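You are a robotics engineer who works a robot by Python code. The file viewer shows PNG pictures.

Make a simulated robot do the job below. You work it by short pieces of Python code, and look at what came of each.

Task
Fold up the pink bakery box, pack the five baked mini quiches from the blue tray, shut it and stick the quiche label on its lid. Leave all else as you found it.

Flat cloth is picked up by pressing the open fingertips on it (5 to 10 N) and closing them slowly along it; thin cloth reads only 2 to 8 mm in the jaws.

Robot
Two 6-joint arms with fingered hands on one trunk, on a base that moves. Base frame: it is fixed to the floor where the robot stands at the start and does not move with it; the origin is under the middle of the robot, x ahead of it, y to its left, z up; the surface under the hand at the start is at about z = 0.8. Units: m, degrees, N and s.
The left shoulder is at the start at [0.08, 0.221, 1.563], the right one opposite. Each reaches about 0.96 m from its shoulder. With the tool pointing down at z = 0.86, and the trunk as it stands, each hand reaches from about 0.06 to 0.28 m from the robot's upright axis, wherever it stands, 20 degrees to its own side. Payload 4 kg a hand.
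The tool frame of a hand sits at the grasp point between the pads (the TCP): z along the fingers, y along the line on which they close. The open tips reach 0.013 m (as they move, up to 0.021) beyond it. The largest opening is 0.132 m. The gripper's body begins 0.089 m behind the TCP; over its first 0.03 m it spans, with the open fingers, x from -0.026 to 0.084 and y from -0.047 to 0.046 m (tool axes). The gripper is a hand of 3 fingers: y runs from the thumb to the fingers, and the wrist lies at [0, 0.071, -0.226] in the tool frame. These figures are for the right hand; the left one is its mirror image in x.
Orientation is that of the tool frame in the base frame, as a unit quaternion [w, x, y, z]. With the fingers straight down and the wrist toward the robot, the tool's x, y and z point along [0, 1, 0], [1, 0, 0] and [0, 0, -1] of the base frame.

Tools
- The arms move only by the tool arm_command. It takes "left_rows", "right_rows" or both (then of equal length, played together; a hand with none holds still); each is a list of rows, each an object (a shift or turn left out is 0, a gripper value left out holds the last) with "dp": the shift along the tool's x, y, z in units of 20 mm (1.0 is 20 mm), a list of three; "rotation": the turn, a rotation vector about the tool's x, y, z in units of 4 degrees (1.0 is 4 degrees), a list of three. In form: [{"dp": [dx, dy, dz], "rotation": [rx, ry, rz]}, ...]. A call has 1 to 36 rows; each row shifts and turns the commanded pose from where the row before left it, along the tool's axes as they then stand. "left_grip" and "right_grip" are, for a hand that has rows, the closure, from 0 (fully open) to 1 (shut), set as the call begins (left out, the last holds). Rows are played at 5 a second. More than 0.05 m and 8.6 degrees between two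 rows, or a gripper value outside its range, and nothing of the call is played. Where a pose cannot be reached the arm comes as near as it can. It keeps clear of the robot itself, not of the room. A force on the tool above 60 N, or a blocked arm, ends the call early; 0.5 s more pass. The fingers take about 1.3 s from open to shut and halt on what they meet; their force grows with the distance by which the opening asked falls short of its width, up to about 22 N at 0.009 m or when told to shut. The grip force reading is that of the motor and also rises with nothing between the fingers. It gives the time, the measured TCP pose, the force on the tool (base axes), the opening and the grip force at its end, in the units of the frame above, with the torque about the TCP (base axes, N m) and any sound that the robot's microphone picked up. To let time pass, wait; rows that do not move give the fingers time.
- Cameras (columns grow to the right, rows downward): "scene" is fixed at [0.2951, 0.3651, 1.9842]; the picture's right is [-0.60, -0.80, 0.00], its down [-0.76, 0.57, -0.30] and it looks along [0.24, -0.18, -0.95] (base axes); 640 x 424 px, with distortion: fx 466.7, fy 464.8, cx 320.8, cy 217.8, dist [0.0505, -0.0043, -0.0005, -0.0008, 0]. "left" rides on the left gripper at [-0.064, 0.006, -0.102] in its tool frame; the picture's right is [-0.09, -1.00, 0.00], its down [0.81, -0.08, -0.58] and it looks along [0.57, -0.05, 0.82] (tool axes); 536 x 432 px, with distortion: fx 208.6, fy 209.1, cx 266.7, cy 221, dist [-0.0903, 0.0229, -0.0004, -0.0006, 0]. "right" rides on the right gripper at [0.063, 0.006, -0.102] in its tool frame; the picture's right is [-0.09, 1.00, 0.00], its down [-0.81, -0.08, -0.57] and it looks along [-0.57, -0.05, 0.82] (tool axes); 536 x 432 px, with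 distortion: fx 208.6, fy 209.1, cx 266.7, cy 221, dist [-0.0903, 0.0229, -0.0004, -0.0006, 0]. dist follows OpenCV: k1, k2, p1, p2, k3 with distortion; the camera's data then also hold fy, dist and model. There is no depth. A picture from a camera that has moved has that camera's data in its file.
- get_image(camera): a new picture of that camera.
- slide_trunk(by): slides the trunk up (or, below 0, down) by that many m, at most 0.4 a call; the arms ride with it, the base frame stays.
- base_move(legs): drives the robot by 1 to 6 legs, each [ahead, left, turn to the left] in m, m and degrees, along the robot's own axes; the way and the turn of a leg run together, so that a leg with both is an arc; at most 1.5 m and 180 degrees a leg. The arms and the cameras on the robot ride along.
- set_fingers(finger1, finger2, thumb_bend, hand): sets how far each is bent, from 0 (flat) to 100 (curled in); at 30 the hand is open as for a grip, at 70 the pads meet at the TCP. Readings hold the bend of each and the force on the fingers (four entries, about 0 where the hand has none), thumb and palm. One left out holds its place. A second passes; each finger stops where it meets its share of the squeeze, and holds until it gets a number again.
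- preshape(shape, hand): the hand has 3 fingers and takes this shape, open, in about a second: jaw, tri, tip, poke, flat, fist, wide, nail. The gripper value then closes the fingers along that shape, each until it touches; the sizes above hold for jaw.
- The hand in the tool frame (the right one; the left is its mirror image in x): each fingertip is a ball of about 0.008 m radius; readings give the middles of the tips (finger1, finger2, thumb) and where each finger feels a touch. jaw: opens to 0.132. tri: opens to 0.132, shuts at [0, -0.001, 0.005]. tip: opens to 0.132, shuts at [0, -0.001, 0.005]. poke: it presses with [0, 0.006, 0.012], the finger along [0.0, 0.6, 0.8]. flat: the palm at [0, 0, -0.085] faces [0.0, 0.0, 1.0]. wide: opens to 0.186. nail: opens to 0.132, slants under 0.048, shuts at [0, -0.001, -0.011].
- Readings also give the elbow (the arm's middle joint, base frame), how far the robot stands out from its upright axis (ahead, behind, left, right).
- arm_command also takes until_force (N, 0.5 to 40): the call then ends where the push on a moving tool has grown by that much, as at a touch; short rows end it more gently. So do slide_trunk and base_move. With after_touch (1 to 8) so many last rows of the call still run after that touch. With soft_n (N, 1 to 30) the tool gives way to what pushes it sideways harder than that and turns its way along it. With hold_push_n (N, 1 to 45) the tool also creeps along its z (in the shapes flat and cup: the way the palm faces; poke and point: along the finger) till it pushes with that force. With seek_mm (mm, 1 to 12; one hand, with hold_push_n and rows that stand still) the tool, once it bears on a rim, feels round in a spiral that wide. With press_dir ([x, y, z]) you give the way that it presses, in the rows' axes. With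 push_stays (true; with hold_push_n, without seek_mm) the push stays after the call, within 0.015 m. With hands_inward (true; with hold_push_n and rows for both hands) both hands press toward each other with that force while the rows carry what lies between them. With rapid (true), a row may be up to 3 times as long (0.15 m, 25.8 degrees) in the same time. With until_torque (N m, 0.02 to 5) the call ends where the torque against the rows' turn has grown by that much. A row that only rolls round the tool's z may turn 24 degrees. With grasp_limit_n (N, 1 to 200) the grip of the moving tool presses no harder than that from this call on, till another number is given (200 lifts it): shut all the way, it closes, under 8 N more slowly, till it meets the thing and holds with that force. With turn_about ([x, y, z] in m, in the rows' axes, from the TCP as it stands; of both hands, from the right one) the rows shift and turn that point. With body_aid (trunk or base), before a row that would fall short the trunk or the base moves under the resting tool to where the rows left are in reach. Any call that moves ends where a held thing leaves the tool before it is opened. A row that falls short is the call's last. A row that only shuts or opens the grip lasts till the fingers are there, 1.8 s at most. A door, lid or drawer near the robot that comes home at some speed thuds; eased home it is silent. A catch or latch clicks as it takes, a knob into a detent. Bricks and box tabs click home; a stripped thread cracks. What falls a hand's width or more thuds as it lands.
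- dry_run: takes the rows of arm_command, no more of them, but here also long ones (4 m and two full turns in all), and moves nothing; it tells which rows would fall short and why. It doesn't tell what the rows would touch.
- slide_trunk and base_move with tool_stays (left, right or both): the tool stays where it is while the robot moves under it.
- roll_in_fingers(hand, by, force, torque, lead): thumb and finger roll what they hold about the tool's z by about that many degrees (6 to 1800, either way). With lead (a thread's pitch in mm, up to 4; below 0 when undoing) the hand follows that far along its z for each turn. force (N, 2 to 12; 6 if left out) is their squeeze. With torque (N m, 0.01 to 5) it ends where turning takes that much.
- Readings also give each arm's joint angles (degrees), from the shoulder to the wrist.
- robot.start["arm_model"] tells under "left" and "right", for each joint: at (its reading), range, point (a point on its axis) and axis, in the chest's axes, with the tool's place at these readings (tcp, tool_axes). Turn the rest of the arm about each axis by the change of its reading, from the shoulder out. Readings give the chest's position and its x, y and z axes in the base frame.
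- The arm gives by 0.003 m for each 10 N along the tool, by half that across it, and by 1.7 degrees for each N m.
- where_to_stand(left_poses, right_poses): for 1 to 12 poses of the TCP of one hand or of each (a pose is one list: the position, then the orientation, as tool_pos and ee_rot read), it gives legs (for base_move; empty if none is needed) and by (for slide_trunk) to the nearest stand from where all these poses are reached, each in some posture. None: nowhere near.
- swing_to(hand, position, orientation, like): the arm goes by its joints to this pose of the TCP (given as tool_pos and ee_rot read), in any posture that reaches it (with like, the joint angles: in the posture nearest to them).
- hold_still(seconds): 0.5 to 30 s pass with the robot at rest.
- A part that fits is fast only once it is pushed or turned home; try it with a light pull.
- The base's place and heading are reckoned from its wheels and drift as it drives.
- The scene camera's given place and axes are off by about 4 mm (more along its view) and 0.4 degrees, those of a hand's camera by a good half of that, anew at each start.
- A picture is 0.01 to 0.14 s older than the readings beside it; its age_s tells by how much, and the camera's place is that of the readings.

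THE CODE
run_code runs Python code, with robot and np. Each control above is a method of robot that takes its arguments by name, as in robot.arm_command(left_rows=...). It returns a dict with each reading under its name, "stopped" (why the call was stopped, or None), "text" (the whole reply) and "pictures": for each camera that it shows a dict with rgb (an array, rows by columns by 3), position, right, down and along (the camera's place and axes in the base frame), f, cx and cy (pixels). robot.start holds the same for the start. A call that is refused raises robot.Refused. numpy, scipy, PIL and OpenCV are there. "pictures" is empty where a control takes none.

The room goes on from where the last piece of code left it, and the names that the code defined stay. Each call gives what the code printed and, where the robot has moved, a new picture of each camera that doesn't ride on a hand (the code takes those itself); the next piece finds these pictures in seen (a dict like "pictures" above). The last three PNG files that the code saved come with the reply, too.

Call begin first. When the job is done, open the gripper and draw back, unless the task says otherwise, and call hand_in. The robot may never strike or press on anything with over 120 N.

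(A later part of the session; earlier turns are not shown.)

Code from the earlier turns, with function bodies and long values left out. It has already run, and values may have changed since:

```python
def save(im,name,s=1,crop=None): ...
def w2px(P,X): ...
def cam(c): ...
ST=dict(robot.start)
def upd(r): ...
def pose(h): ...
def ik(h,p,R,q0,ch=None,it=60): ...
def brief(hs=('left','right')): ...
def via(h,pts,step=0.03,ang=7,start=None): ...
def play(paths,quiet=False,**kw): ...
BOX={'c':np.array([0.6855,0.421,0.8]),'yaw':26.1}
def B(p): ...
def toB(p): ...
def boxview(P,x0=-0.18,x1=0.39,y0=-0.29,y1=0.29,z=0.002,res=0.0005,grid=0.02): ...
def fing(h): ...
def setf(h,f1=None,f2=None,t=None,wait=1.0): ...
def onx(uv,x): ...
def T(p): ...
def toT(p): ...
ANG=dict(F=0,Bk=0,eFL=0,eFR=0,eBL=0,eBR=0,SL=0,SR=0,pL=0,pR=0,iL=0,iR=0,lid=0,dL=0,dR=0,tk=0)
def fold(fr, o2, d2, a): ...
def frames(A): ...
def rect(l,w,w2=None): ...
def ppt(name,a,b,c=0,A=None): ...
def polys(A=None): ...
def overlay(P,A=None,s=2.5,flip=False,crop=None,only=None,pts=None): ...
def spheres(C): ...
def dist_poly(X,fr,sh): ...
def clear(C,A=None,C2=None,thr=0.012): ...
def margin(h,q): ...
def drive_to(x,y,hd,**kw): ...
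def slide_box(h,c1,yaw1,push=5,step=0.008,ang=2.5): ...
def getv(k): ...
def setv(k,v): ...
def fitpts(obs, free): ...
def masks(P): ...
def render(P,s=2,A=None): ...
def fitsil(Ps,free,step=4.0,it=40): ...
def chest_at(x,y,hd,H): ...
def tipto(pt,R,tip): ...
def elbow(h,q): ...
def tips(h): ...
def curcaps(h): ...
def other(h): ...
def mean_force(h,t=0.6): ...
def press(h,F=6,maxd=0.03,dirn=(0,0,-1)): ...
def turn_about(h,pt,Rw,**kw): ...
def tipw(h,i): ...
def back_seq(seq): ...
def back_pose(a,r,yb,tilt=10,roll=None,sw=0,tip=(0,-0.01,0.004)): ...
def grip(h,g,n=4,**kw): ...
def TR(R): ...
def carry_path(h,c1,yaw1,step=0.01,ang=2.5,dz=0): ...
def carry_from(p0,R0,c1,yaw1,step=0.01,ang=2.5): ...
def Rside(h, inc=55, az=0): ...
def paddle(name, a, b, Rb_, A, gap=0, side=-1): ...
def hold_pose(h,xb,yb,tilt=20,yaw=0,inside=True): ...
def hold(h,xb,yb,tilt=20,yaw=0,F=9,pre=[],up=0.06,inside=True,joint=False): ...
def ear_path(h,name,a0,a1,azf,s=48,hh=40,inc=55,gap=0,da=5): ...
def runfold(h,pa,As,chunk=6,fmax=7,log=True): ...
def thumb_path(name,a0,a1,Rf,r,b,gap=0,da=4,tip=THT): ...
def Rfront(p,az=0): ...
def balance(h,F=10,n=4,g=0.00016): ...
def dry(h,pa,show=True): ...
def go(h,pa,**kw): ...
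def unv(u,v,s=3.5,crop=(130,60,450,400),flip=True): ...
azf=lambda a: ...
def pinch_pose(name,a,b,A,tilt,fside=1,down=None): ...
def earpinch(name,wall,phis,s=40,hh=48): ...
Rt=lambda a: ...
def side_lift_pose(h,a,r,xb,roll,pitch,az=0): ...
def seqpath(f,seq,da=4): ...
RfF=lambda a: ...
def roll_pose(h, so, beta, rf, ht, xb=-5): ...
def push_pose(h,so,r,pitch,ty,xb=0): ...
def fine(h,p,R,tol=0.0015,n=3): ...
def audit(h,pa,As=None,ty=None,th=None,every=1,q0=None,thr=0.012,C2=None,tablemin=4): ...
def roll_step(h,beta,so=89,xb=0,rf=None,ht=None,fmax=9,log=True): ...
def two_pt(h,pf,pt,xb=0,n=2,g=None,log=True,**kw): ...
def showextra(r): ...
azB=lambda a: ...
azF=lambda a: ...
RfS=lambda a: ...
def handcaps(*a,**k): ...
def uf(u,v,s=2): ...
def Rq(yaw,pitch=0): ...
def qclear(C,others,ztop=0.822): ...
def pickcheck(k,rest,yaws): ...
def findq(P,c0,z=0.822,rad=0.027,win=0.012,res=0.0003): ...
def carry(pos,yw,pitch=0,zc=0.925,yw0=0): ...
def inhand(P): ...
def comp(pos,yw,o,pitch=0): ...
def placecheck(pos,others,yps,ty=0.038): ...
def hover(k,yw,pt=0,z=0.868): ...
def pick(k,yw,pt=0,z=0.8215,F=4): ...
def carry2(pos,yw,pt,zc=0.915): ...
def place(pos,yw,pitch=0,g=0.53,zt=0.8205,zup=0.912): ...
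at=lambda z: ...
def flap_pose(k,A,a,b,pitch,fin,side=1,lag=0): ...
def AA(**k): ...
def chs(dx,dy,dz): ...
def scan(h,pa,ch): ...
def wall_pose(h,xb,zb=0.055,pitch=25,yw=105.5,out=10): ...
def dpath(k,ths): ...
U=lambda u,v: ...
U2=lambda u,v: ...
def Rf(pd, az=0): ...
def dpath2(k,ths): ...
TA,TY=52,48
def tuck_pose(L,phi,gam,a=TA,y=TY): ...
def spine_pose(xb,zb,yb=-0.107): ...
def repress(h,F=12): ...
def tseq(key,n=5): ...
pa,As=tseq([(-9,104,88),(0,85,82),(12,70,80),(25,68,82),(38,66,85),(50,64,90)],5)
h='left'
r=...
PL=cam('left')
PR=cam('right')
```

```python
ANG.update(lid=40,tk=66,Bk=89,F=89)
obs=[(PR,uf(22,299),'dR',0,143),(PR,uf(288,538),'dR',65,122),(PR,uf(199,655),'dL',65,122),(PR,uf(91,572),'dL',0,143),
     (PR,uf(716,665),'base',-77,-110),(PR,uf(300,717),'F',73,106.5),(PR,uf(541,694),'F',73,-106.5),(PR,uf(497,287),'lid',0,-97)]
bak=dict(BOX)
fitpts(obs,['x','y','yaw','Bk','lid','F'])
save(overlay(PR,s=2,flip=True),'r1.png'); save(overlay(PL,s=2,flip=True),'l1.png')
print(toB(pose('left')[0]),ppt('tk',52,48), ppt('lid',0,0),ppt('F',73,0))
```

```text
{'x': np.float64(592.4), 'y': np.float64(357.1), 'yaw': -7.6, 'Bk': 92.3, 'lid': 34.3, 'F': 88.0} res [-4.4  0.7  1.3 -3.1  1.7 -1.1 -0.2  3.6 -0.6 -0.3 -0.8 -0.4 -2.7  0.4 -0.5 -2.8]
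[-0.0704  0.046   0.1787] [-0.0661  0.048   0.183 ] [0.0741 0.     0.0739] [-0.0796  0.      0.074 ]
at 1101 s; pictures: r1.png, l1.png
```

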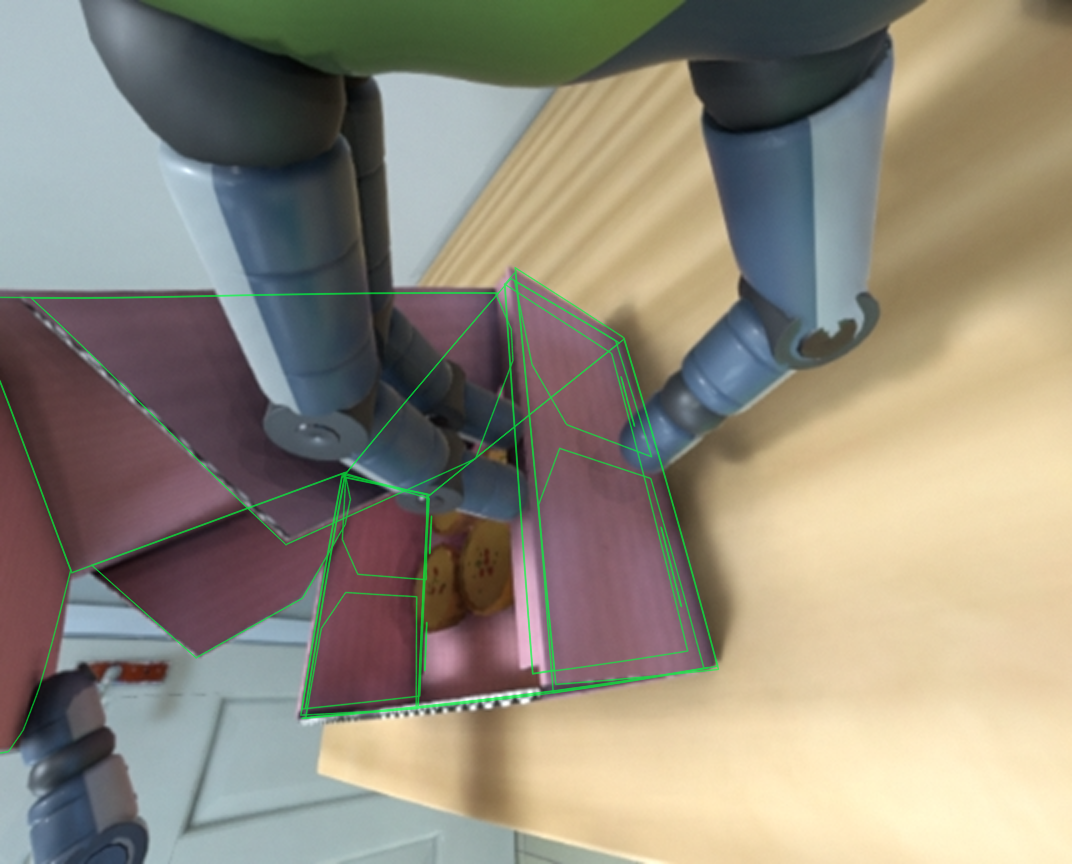

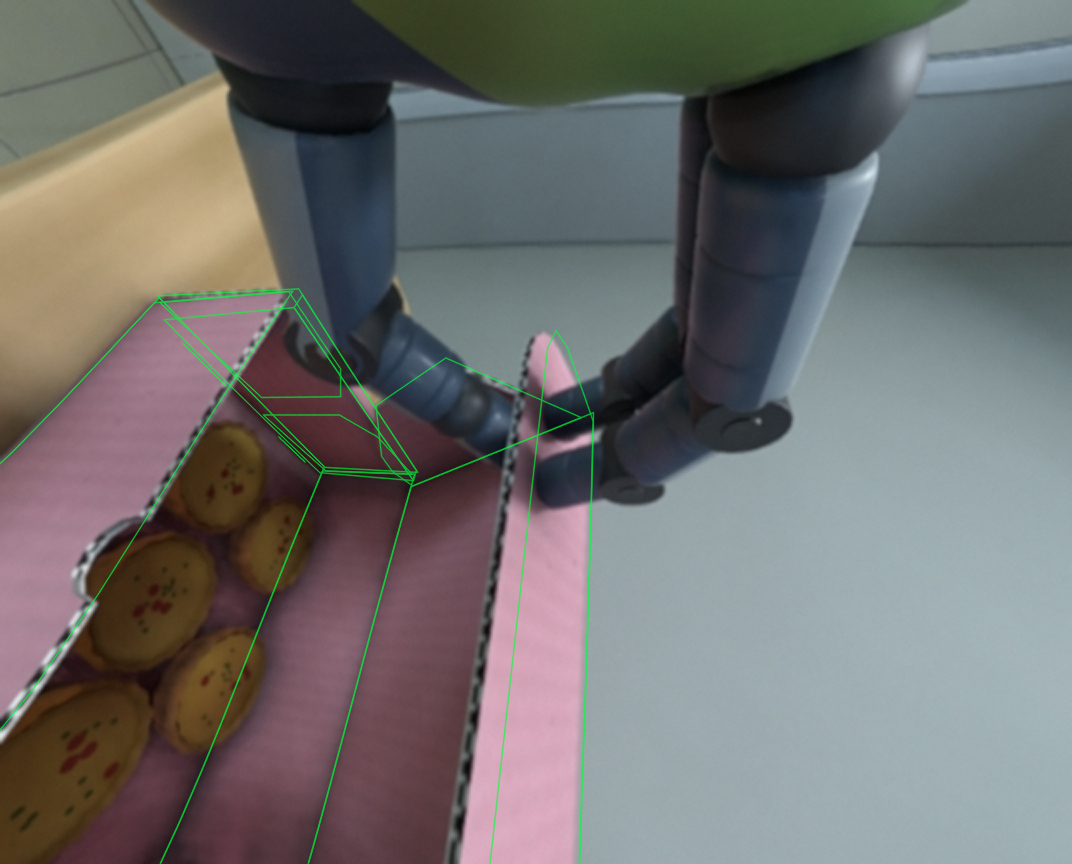

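```python
ANG['Bk']=91.5
def tuck_pose(L,phi,gam,a=TA,y=47):
    A=AA(lid=L+90-ANG['Bk'],tk=phi); R=Rf(90-gam); return (B(ppt('tk',a,y,A=A))-R[:,2]*0.0045,R),A
h='left'
print(toB(pose(h)[0]),toB(tuck_pose(37.5,68,85)[0][0]))
pa,As=tseq([(37.5,68,85),(49,68,90)],5); print(audit(h,pa,As,every=4)); go(h,pa); brief()
PR=cam('right'); save(overlay(PR,As[-1],s=2,flip=True),'r0.png')
pa,As=tseq([(49,68,90),(35,69,85),(20,70,82)],5); go(h,pa); brief()
grip(h,0.88,n=3); grip(h,0.7,n=3); grip(h,0.55,n=3)
p,R=pose(h); go(h,via(h,[(p-R[:,2]*0.05,R)],step=0.015))
PL=cam('left'); save(overlay(PL,AA(lid=12,tk=66),s=2,flip=True),'l1.png')
PR=cam('right'); save(overlay(PR,AA(lid=12,tk=66),s=2,flip=True),'r1.png'); brief()
```

```text
[-0.0704  0.046   0.1787] [-0.0708  0.047   0.1795]
check left err 0.0000 margin 49.9 [-42. -15.   0.  81. -56. -39.  80.]
   0 {'tk': ('thtip', -2)}
True
t=1102.2 stop=None
 L p=[0.5095, 0.4143, 0.9499] F=[-2.3, -5.7, 3.5] w=0.0078 gf=22.3 q=[-43, -16, 0, 81, -56, -40, 81]
t=1102.2 stop=None
 L p=[0.5095, 0.4143, 0.9499] F=[-2.3, -5.7, 3.5] w=0.0078 gf=22.3 q=[-43, -16, 0, 81, -56, -40, 81]
 R p=[0.5588, 0.2444, 0.8791] F=[-0.2, 3.4, 10.3] w=0.0288 gf=5.2 q=[1, 19, 0, 52, 11, -71, -95]
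t=1104.8 stop=None
 L p=[0.566, 0.4095, 1.0142] F=[-1.7, -7.2, 1.1] w=0.0069 gf=22.0 q=[-33, -13, 0, 97, -29, -51, 46]
t=1104.8 stop=None
 L p=[0.566, 0.4095, 1.0142] F=[-1.7, -7.2, 1.1] w=0.0069 gf=22.0 q=[-33, -13, 0, 97, -29, -51, 46]
 R p=[0.5589, 0.2446, 0.8789] F=[0.6, 2.9, 10.7] w=0.0289 gf=5.7 q=[1, 19, 0, 52, 11, -71, -95]
t=1107.3 stop=None
 L p=[0.5665, 0.41, 1.0144] F=[-0.1, 0.5, 0.0] w=0.0162 gf=0.0 q=[-33, -14, 0, 97, -29, -51, 46]
left jaw [66.0, 66.0, 65.0] [[-0.0113, 0.0146, 0.0048], [0.0123, 0.0149, 0.005], [-0.0002, -0.0163, 0.0039]] forces [0.0, 0.0, 0.1, 0.1, 0.0, 0.1] w 0.0162
t=1108.5 stop=None
 L p=[0.5665, 0.41, 1.0144] F=[-0.1, -0.9, -0.9] w=0.0401 gf=0.0 q=[-33, -14, 0, 97, -29, -51, 46]
left jaw [58.0, 58.0, 58.0] [[-0.0122, 0.0281, 0.0054], [0.0117, 0.0275, 0.005], [-0.0002, -0.0293, 0.0041]] forces [0.1, 0.0, 0.0, 0.0, 0.0, 0.0] w 0.0401
t=1109.7 stop=None
 L p=[0.5665, 0.41, 1.0144] F=[-0.4, 0.0, -0.3] w=0.0591 gf=0.0 q=[-33, -14, 0, 97, -29, -51, 46]
left jaw [52.0, 52.0, 52.0] [[-0.0117, 0.0364, 0.0051], [0.0121, 0.0388, 0.0053], [0.0, -0.0382, 0.0041]] forces [0.0, 0.0, 0.0, 0.0, 0.0, 0.0] w 0.0591
t=1111.1 stop=None
 L p=[0.5206, 0.4176, 1.0191] F=[-0.3, -0.4, -1.3] w=0.0590 gf=0.1 q=[-40, -19, 0, 103, -32, -54, 53]
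t=1111.1 stop=None
 L p=[0.5206, 0.4176, 1.0191] F=[-0.3, -0.4, -1.3] w=0.0590 gf=0.1 q=[-40, -19, 0, 103, -32, -54, 53]
 R p=[0.5579, 0.2455, 0.878] F=[0.0, 1.7, 11.9] w=0.0287 gf=5.7 q=[1, 19, 0, 52, 11, -71, -95]
at 1111 s; pictures: scene, r0.png, l1.png, r1.png
```

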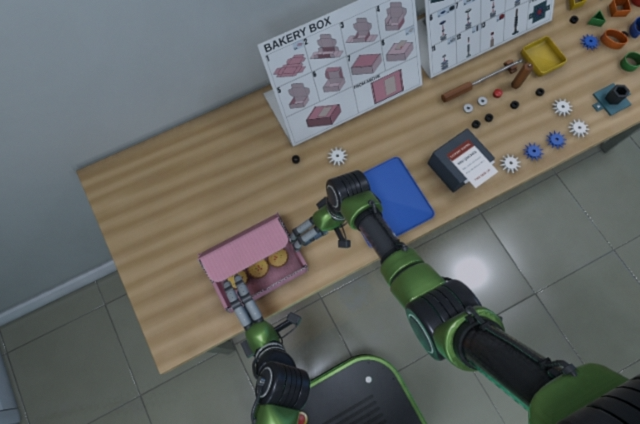

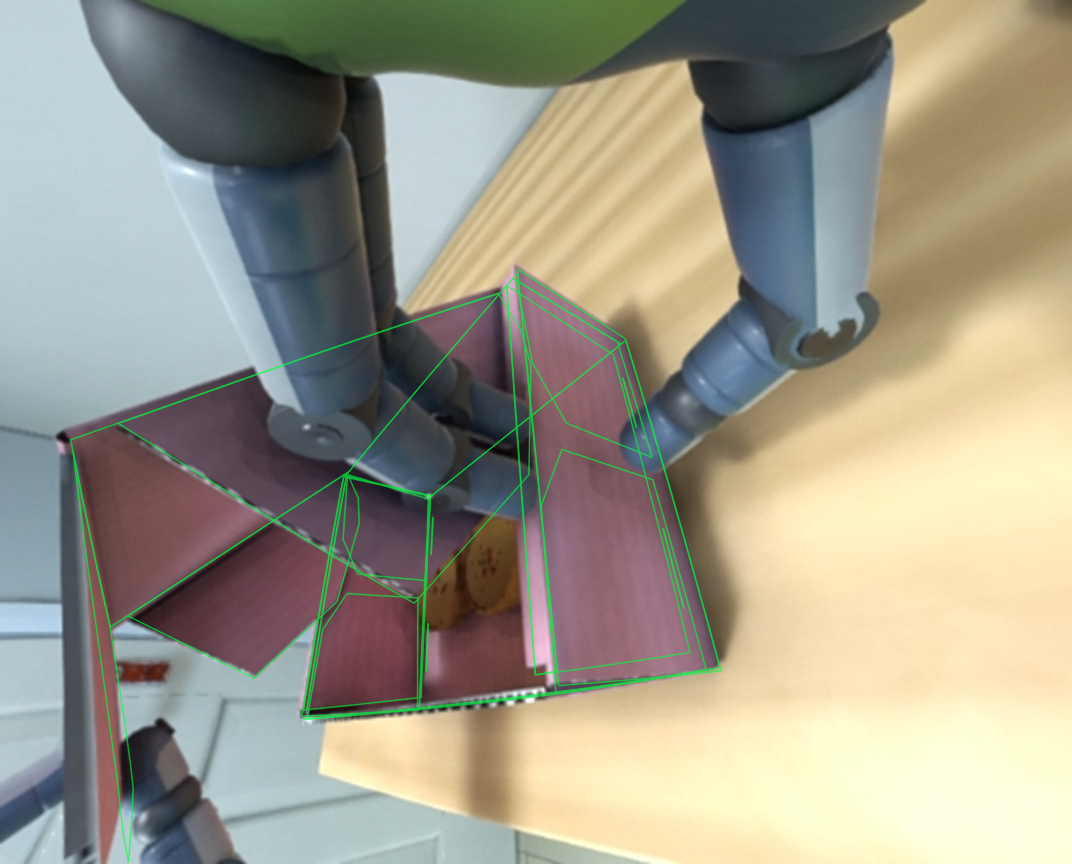

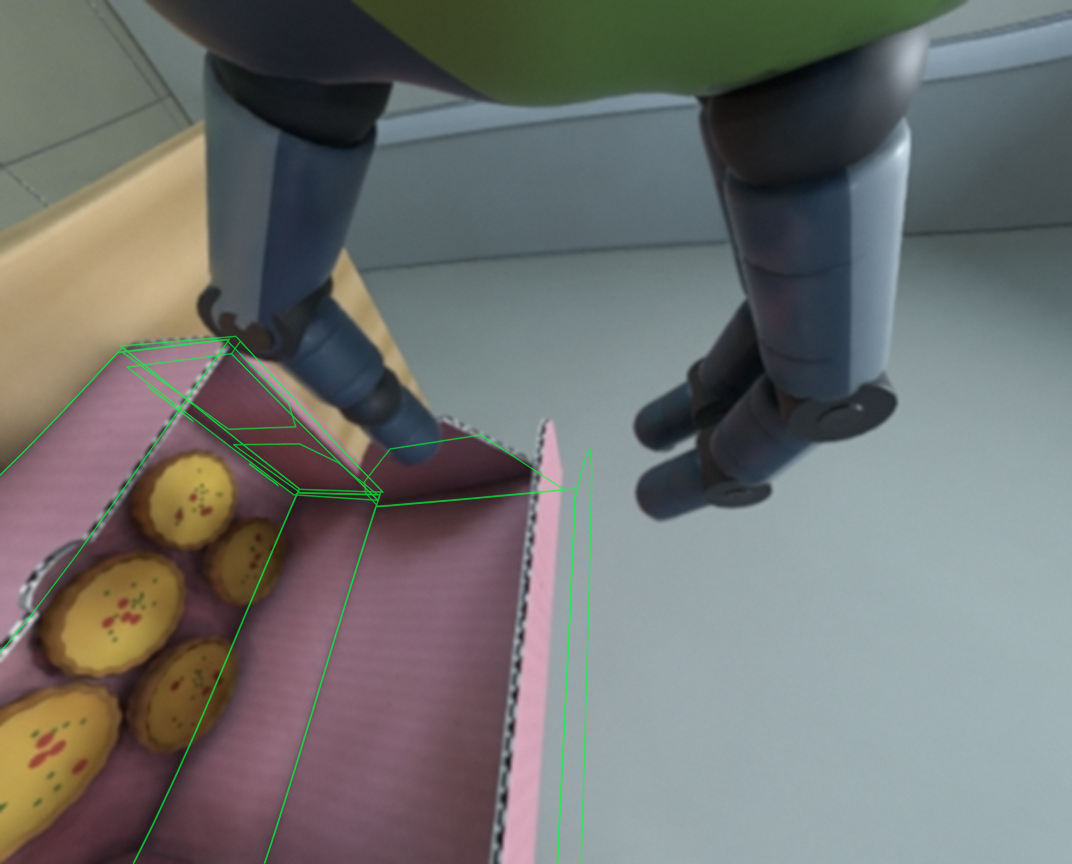

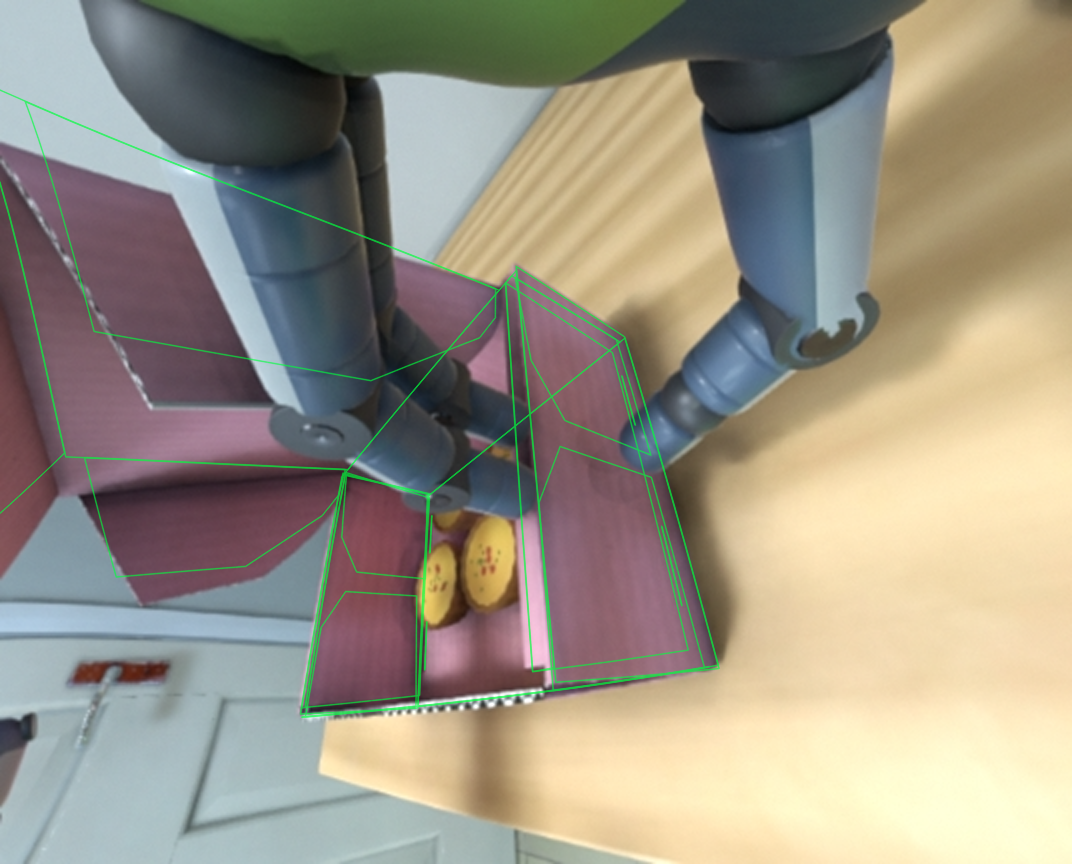

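```python
ANG.update(lid=20,tk=68)
fitpts([(PR,uf(150,406),'dR',65,122),(PR,uf(141,603),'dL',65,122),(PR,uf(80,496),'dL',0,143),(PR,uf(497,285),'lid',0,-97)],['lid','Bk'])
from scipy.optimize import minimize_scalar
def edge_res(P,uvs,A,name,a0,b0,a1,b1):
    X=B(np.array([ppt(name,a0+(a1-a0)*s,b0+(b1-b0)*s,A=A) for s in np.linspace(0,1,300)])); uv=w2px(P,X)
    return [np.linalg.norm(uv-u,axis=1).min() for u in uvs]
for t in (62,64,66,68,70,72): print(t,np.round(edge_res(PL,[uf(512,700),uf(531,520),uf(498,840)],AA(tk=t),'tk',68,-72,68,72),1))
print(ANG['lid']+ANG['Bk']-90)
def thumb_pose(L,phi,pd,a,y=0,Bk=None,off=0.0):
    Bk=ANG['Bk'] if Bk is None else Bk
    A=AA(lid=L+90-Bk,tk=phi,Bk=Bk); R=Rf(pd); c=B(ppt('tk',a,y,-9.5-off*1000,A=A))
    return (c-R@THP,R),A
THP=np.array([0,-0.031,0.004])
key=[(21,68,45,50,0.02,91),(21,68,45,50,0,91),(30,84,45,47.5,0,91),(45,97,45,43.5,0,90),(58,105,43,40.5,0,89),(66,106,42,39,0,89),(72,104,42,38.5,0,89)]
for k in key:
    (p,R),A=thumb_pose(k[0],k[1],k[2],k[3],off=k[4],Bk=k[5]); q,e=ik('left',p,R,[-30,0,0,100,0,-90,30])
    print(k,'tip',np.round(ppt('tk',68,0,A=A)*1000),'ball',np.round(toB(p+R@THP)*1000),'%.3f'%e,np.round(q),clear(handcaps('left',p,R,0.079,0.031,elbow('left',q)),A,curcaps('right')))
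```

```text
{'lid': 21.2, 'Bk': 90.6} res [-0.8 -0.1  0.5 -1.5 -0.3  2.4 -0.8 -1.6]
62 [13.7 11.  15.4]
64 [ 9.4  7.5 10.4]
66 [5.1 4.  5.5]
68 [0.8 0.6 0.7]
70 [3.4 2.9 4.1]
72 [7.5 6.2 8.8]
21.799099186225718
(21, 68, 45, 50, 0.02, 91) tip [-46.   0. 215.] ball [-28.  -0. 244.] 0.000 [ -29.    8.    0.  102.   -2. -105.   29.] {}
(21, 68, 45, 50, 0, 91) tip [-46.   0. 215.] ball [-28.   0. 224.] 0.000 [ -29.    7.    0.   99.   -2. -102.   29.] {'tk': ('thtip', 1)}
(30, 84, 45, 47.5, 0, 91) tip [-61.   0. 176.] ball [-47.   0. 193.] 0.000 [-30.   4.   0.  98.  -2. -97.  30.] {'tk': ('thtip', 1)}
(45, 97, 45, 43.5, 0, 90) tip [-71.   0. 126.] ball [-63.   0. 152.] 0.000 [-31.   2.   0.  94.  -3. -91.  32.] {'tk': ('thtip', 0)}
(58, 105, 43, 40.5, 0, 89) tip [-69.   0.  88.] ball [-70.  -0. 118.] 0.000 [-32.   0.   0.  89.  -4. -83.  34.] {'tk': ('thtip', 1)}
(66, 106, 42, 39, 0, 89) tip [-68.   0.  68.] ball [-74.  -0.  98.] 0.000 [-33.  -0.   0.  86.  -4. -79.  35.] {'tk': ('thtip', 0)}
(72, 104, 42, 38.5, 0, 89) tip [-69.   0.  53.] ball [-77.  -0.  83.] 0.000 [-33.  -0.   0.  83.  -4. -76.  35.] {'F': ('thtip', 0), 'tk': ('thtip', 0)}
at 1111 s; pictures: none, as the robot has not moved
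```

```python
ANG['tk']=68
h='left'; p,R=pose(h)
(p0,R0),A0=thumb_pose(21.8,68,45,50,off=0.02)
pa=via(h,[(p+[0,0,0.05],R),(B([-0.06,0.02,0.285]),Rf(30))]); print(audit(h,pa,ty=0.038,th=0.038)); go(h,pa)
setf(h,25,25,55); THP=np.array(ST['left_fingertips'][2]); print(THP)
(p0,R0),A0=thumb_pose(21.8,68,45,50,off=0.015)
pa=via(h,[(p0,R0)],step=0.015); print(audit(h,pa)); go(h,pa); fine(h,p0,R0); brief()
key=[(21.8,68,45,50,0.015,90.6),(21.8,68,45,50,0,90.6),(30,84,45,47.5,0,90.6),(45,97,45,43.5,0,90),(57,104,43,40.5,0,89.5)]
def thseq(key,n=5):
    seq=[np.array(a,float)+(np.array(b)-np.array(a))*s for a,b in zip(key[:-1],key[1:]) for s in np.linspace(0,1,n+1)[1:]]
    tp=[thumb_pose(k[0],k[1],k[2],k[3],off=k[4],Bk=k[5]) for k in seq]; return [t[0] for t in tp],[t[1] for t in tp]
pa,As=thseq(key); print(audit(h,pa,As,every=5)); print(dry(h,pa))
r=play({h:pa[:15]}); brief(); fing(h); print(ST.get('left_touch'))
PL=cam('left'); save(overlay(PL,As[14],s=2,flip=True),'l1.png')
PR=cam('right'); save(overlay(PR,As[14],s=2,flip=True),'r1.png')
```

```text
check left err 0.0000 margin 23.6 [-34.  -7.   0. 115. -11. -91.  33.]
True
t=1112.9 stop=None
 L p=[0.5359, 0.3851, 1.0861] F=[-0.2, 0.1, 0.5] w=0.0590 gf=0.0 q=[-35, -8, 0, 116, -11, -92, 34]
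left fingers [25.0, 25.0, 55.0] [[-0.0123, 0.0795, 0.0035], [0.0119, 0.0784, 0.0028], [-0.0006, -0.0341, 0.0036]] forces [0.0, 0.0, 0.0, 0.0, 0.0, 0.1] w 0.099
[-0.0006 -0.0341  0.0036]
check left err 0.0000 margin 10.6 [ -28.    8.    0.  101.   -2. -104.   29.]
True
t=1116.6 stop=None
 L p=[0.5859, 0.3596, 1.0641] F=[0.4, 0.6, -0.9] w=0.0990 gf=0.2 q=[-29, 7, 0, 102, -3, -104, 29]
 fine err [-1.1  0.7  0.5]
t=1117.2 stop=None
 L p=[0.5836, 0.3594, 1.0651] F=[0.1, -0.1, -0.1] w=0.0990 gf=0.2 q=[-29, 7, 0, 102, -3, -105, 29]
 R p=[0.559, 0.245, 0.8794] F=[-0.8, 1.9, 13.7] w=0.0283 gf=6.6 q=[1, 19, 0, 52, 11, -72, -95]
check left err 0.0001 margin 10.9 [-32.  -0.   0.  90.  -4. -84.  33.]
   5 {'tk': ('thtip', 0)}
True
True
t=1120.7 stop=None
 L p=[0.5508, 0.3597, 0.9793] F=[-2.8, -0.5, 2.1] w=0.0980 gf=1.8 q=[-32, 2, 0, 94, -3, -92, 33]
t=1120.7 stop=None
 L p=[0.5508, 0.3597, 0.9793] F=[-2.8, -0.5, 2.1] w=0.0980 gf=1.8 q=[-32, 2, 0, 94, -3, -92, 33]
 R p=[0.559, 0.2449, 0.8794] F=[0.4, 2.1, 12.6] w=0.0282 gf=6.1 q=[1, 19, 0, 52, 11, -72, -95]
left fingers [25.0, 25.0, 55.0] [[-0.0111, 0.0801, 0.0028], [0.0119, 0.0784, 0.0028], [0.0007, -0.0336, 0.0039]] forces [0.1, 0.1, 0.1, 0.0, 3.3, 0.0] w 0.098
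[None, None, [-0.0021, -0.0369, 0.0138]]
at 1121 s; pictures: scene, l1.png, r1.png
```

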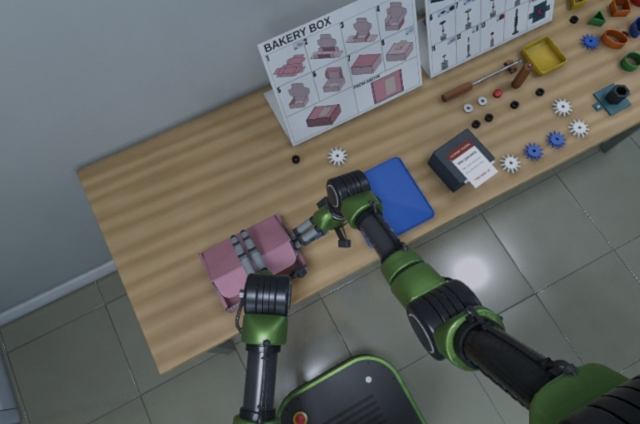

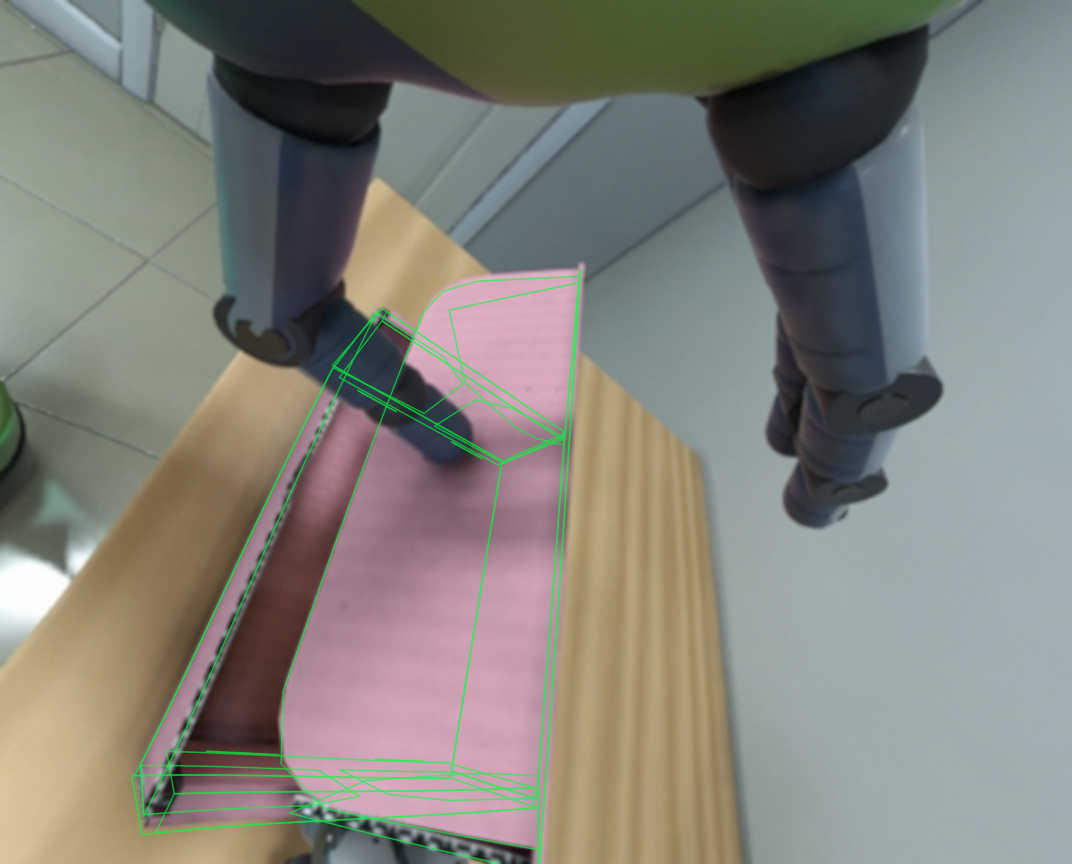

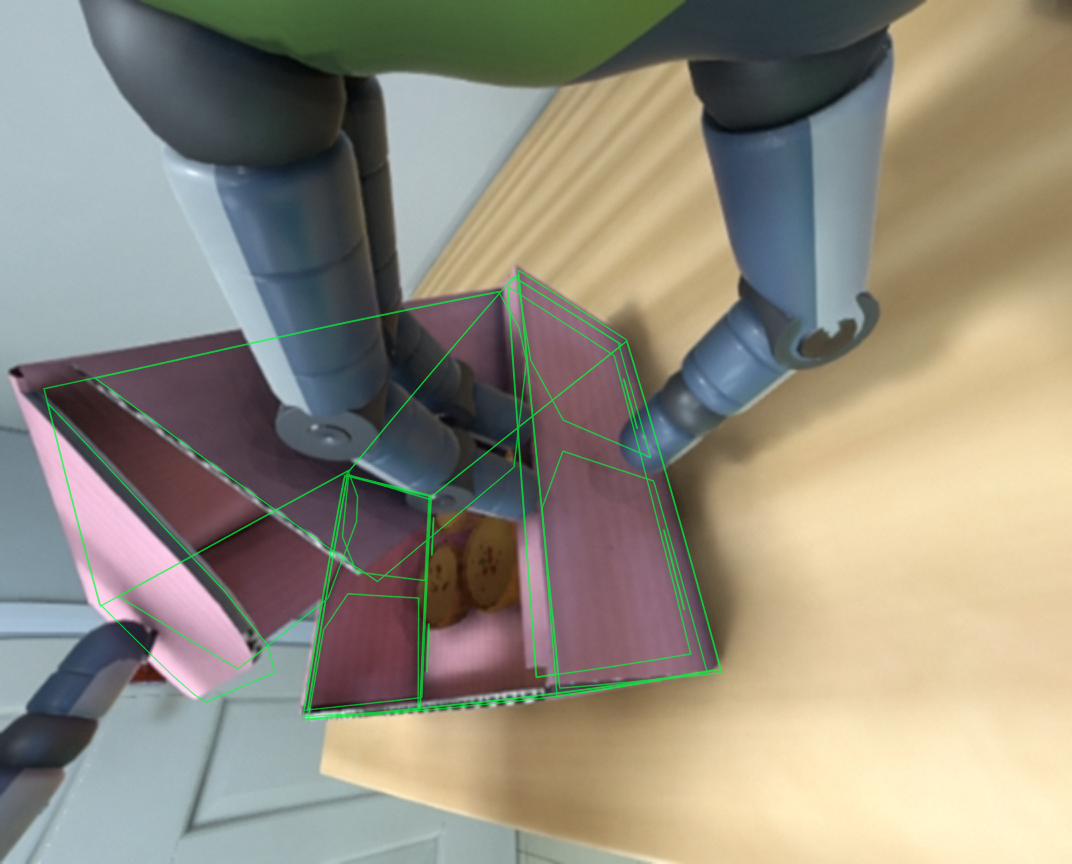

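```python
r=play({h:pa[15:]}); brief(); fing(h); print(ST.get('left_touch'))
PL=cam('left'); save(overlay(PL,As[-1],s=2,flip=True),'l1.png')
PR=cam('right'); save(overlay(PR,As[-1],s=2,flip=True),'r1.png'); save(np.ascontiguousarray(PR['rgb'][::-1,::-1]),'r2.png',5,crop=(60,250,300,420))
```

```text
t=1122.8 stop=None
 L p=[0.5433, 0.367, 0.9463] F=[0.0, 0.0, 0.4] w=0.1161 gf=0.5 q=[-32, -1, 0, 90, -4, -84, 33]
t=1122.8 stop=None
 L p=[0.5433, 0.367, 0.9463] F=[0.0, 0.0, 0.4] w=0.1161 gf=0.5 q=[-32, -1, 0, 90, -4, -84, 33]
 R p=[0.5592, 0.2448, 0.8794] F=[0.1, 1.5, 13.4] w=0.0282 gf=6.3 q=[1, 19, 0, 52, 11, -72, -95]
left fingers [25.0, 25.0, 44.0] [[-0.0111, 0.0801, 0.0028], [0.0111, 0.0805, 0.0036], [0.0002, -0.051, 0.0036]] forces [0.1, 0.2, 0.0, 0.1, 0.0, 0.0] w 0.1161
[None, None, [-0.0021, -0.0369, 0.0138]]
at 1123 s; pictures: scene, l1.png, r1.png, r2.png
```

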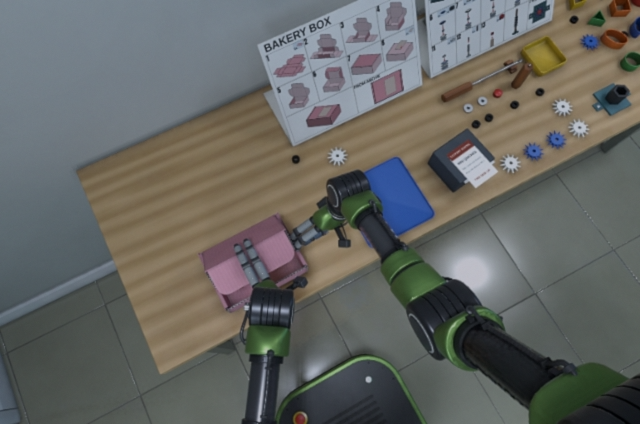

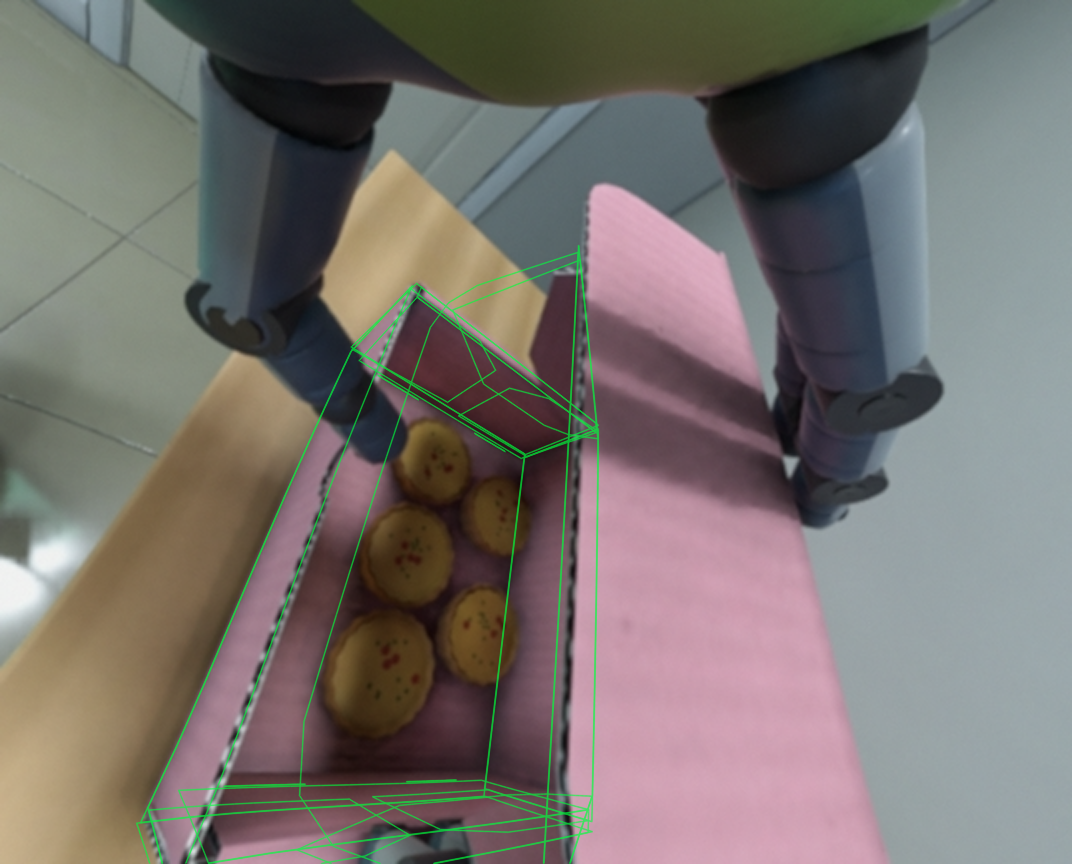

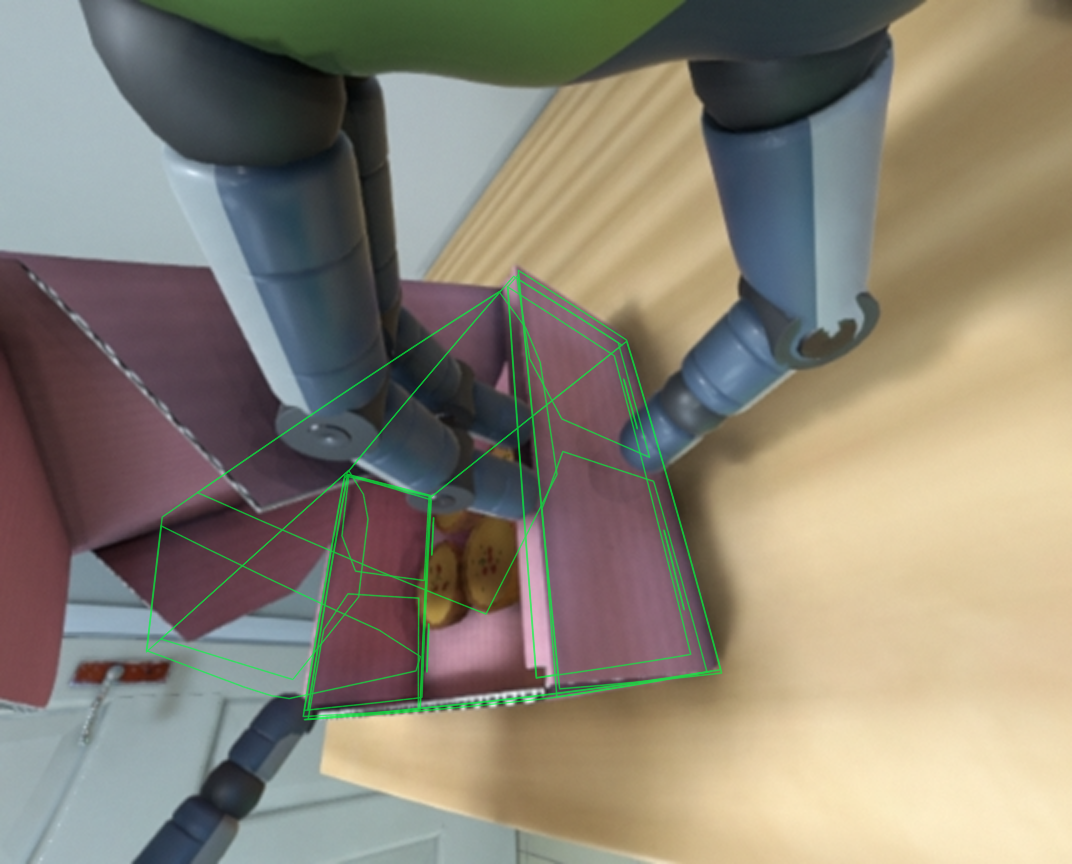

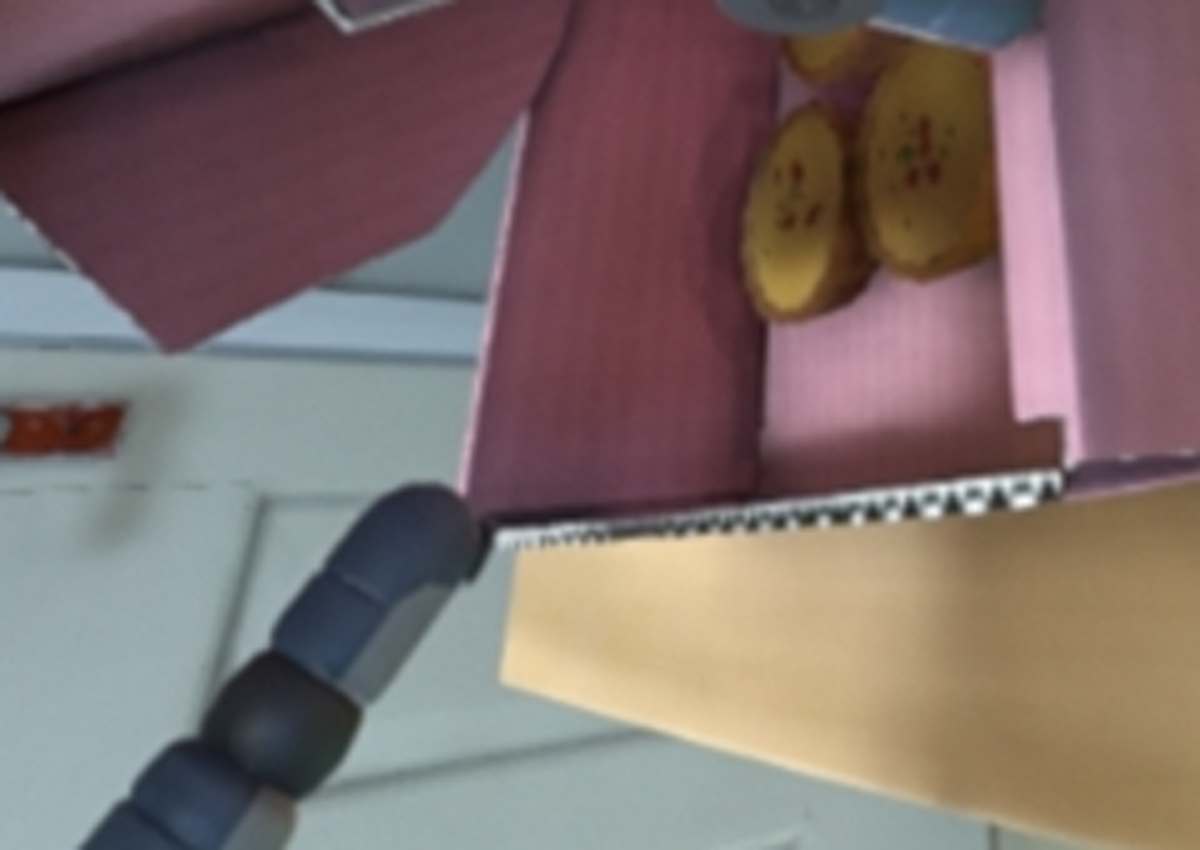

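```python
h='left'; upd(robot.hold_still(seconds=1.0)); fing(h)
p,R=pose(h)
pa=via(h,[(p-R[:,2]*0.03+[0,0,0.02],R),(p-R[:,2]*0.075+[0,0,0.04],R)],step=0.015)
print(audit(h,pa,[AA(lid=32)]*len(pa))); go(h,pa); brief(); fing(h)
PL=cam('left'); save(overlay(PL,AA(lid=29),s=2,flip=True),'l1.png')
PR=cam('right'); save(overlay(PR,AA(lid=29),s=2,flip=True),'r1.png')
```

```text
left fingers [25.0, 25.0, 55.0] [[-0.0111, 0.0801, 0.0028], [0.0111, 0.0805, 0.0036], [0.0006, -0.0344, 0.004]] forces [0.2, 0.1, 0.0, 0.1, 0.1, 0.0] w 0.099
check left err 0.0002 margin 15.8 [-37.  -7.   0. 112.  -4. -99.  37.]
   0 {'lid': ('f2tip', 5), 'tk': ('f2tip', 5)}
True
t=1126.1 stop=None
 L p=[0.4891, 0.3738, 1.0373] F=[-0.4, -0.5, 0.8] w=0.0990 gf=0.0 q=[-38, -7, 0, 112, -5, -100, 37]
t=1126.1 stop=None
 L p=[0.4891, 0.3738, 1.0373] F=[-0.4, -0.5, 0.8] w=0.0990 gf=0.0 q=[-38, -7, 0, 112, -5, -100, 37]
 R p=[0.5591, 0.2448, 0.8794] F=[0.0, 0.7, 13.4] w=0.0282 gf=6.4 q=[1, 19, 0, 52, 11, -72, -95]
left fingers [25.0, 25.0, 55.0] [[-0.0111, 0.0801, 0.0028], [0.0111, 0.0805, 0.0036], [0.0006, -0.0344, 0.004]] forces [0.1, 0.0, 0.0, 0.1, 0.1, 0.0] w 0.099
at 1126 s; pictures: scene, l1.png, r1.png
```

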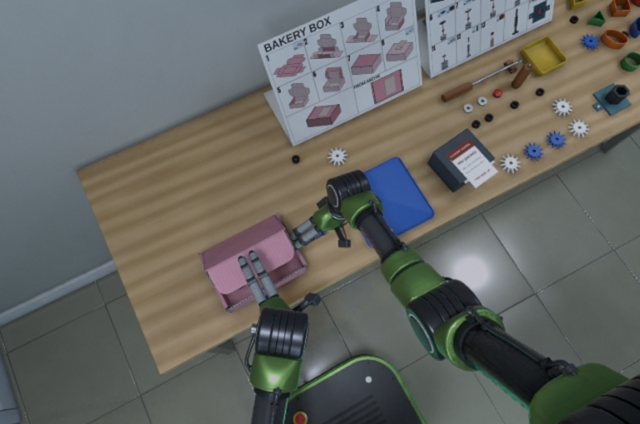

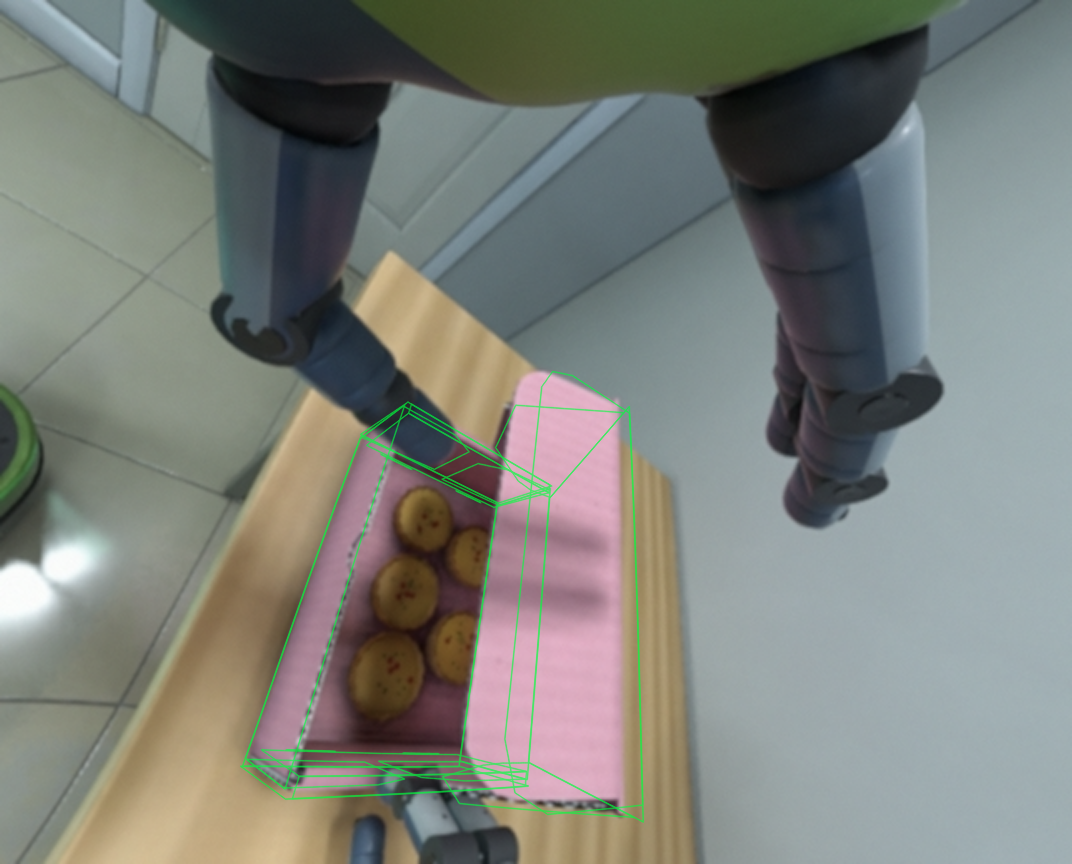

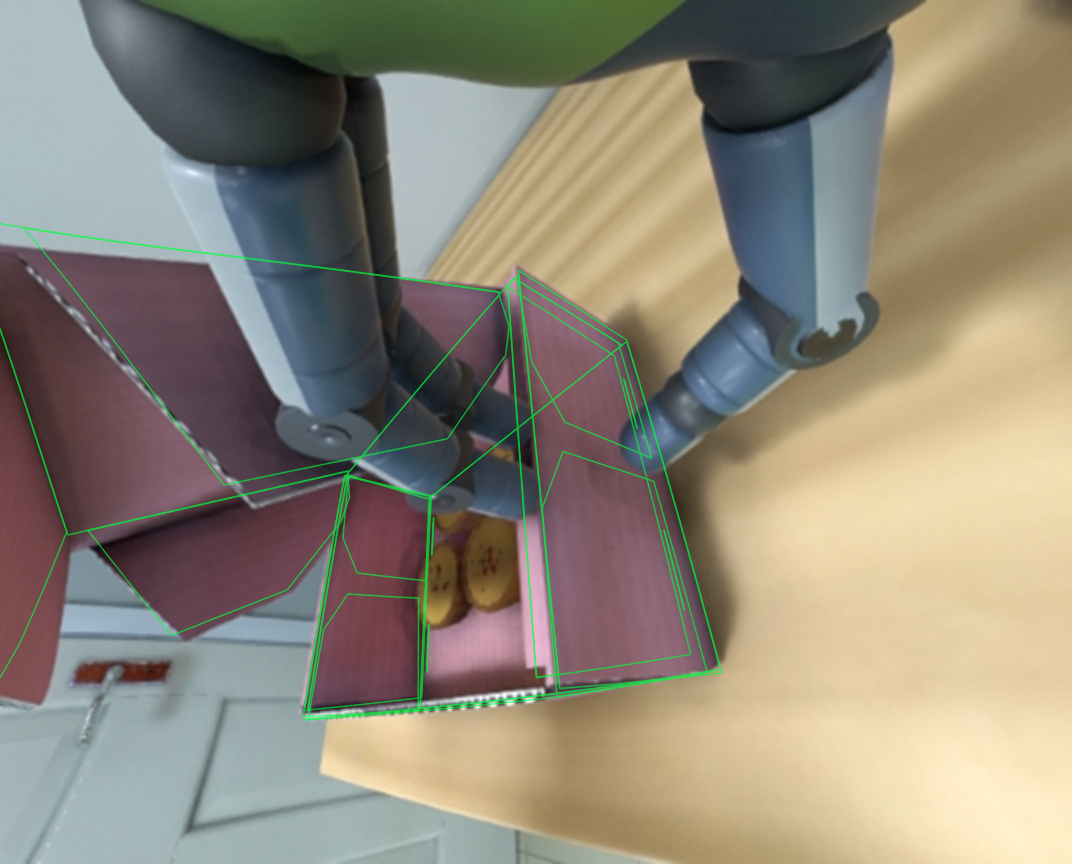

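```python
ANG.update(lid=32,tk=72)
fitpts([(PR,uf(253,505),'dR',65,122),(PR,uf(187,639),'dL',65,122),(PR,uf(91,548),'dL',0,143),(PR,uf(20,258),'dR',0,143),(PR,uf(497,287),'lid',0,-97)],['lid','Bk'])
for t in (68,70,72,74,76,78): print(t,np.round(edge_res(PL,[uf(510,420),uf(487,580),uf(466,720)],AA(tk=t),'tk',68,-72,68,72),1))
for l in (146,148,150,152,154,156): print(l,np.round(edge_res(PL,[uf(620,430),uf(620,600),uf(622,780)],ANG,'lid',l,-97,l,97),1),np.round(edge_res(PR,[uf(72,552),uf(40,450),uf(5,340)],ANG,'lid',l,-97,l,97),1))
print(ANG['lid']+ANG['Bk']-90)
save(overlay(PR,s=2,flip=True),'r1.png'); save(overlay(PL,s=2,flip=True),'l1.png')
```

```text
{'lid': 31.7, 'Bk': 90.8} res [ 0.8 -2.2  2.2 -2.5  0.3  2.1 -4.6  1.1 -1.9 -2.7]
68 [3.5 4.  5. ]
70 [2.3 2.5 3.3]
72 [1.2 1.1 1.7]
74 [0.2 0.3 0.3]
76 [0.7 1.3 1.1]
78 [1.5 2.3 2.2]
146 [2.6 1.2 1.6] [ 5.8  7.9 10.9]
148 [1.9 0.4 0.6] [3.  3.2 4.2]
150 [1.1 0.6 0.6] [1.5 1.5 2.8]
152 [0.4 1.6 1.7] [3.8 6.4 9.9]
154 [0.4 2.5 2.8] [ 6.9 11.4 17.2]
156 [1.1 3.5 4. ] [10.1 16.5 24.6]
32.520862177285636
at 1126 s; pictures: r1.png, l1.png
```

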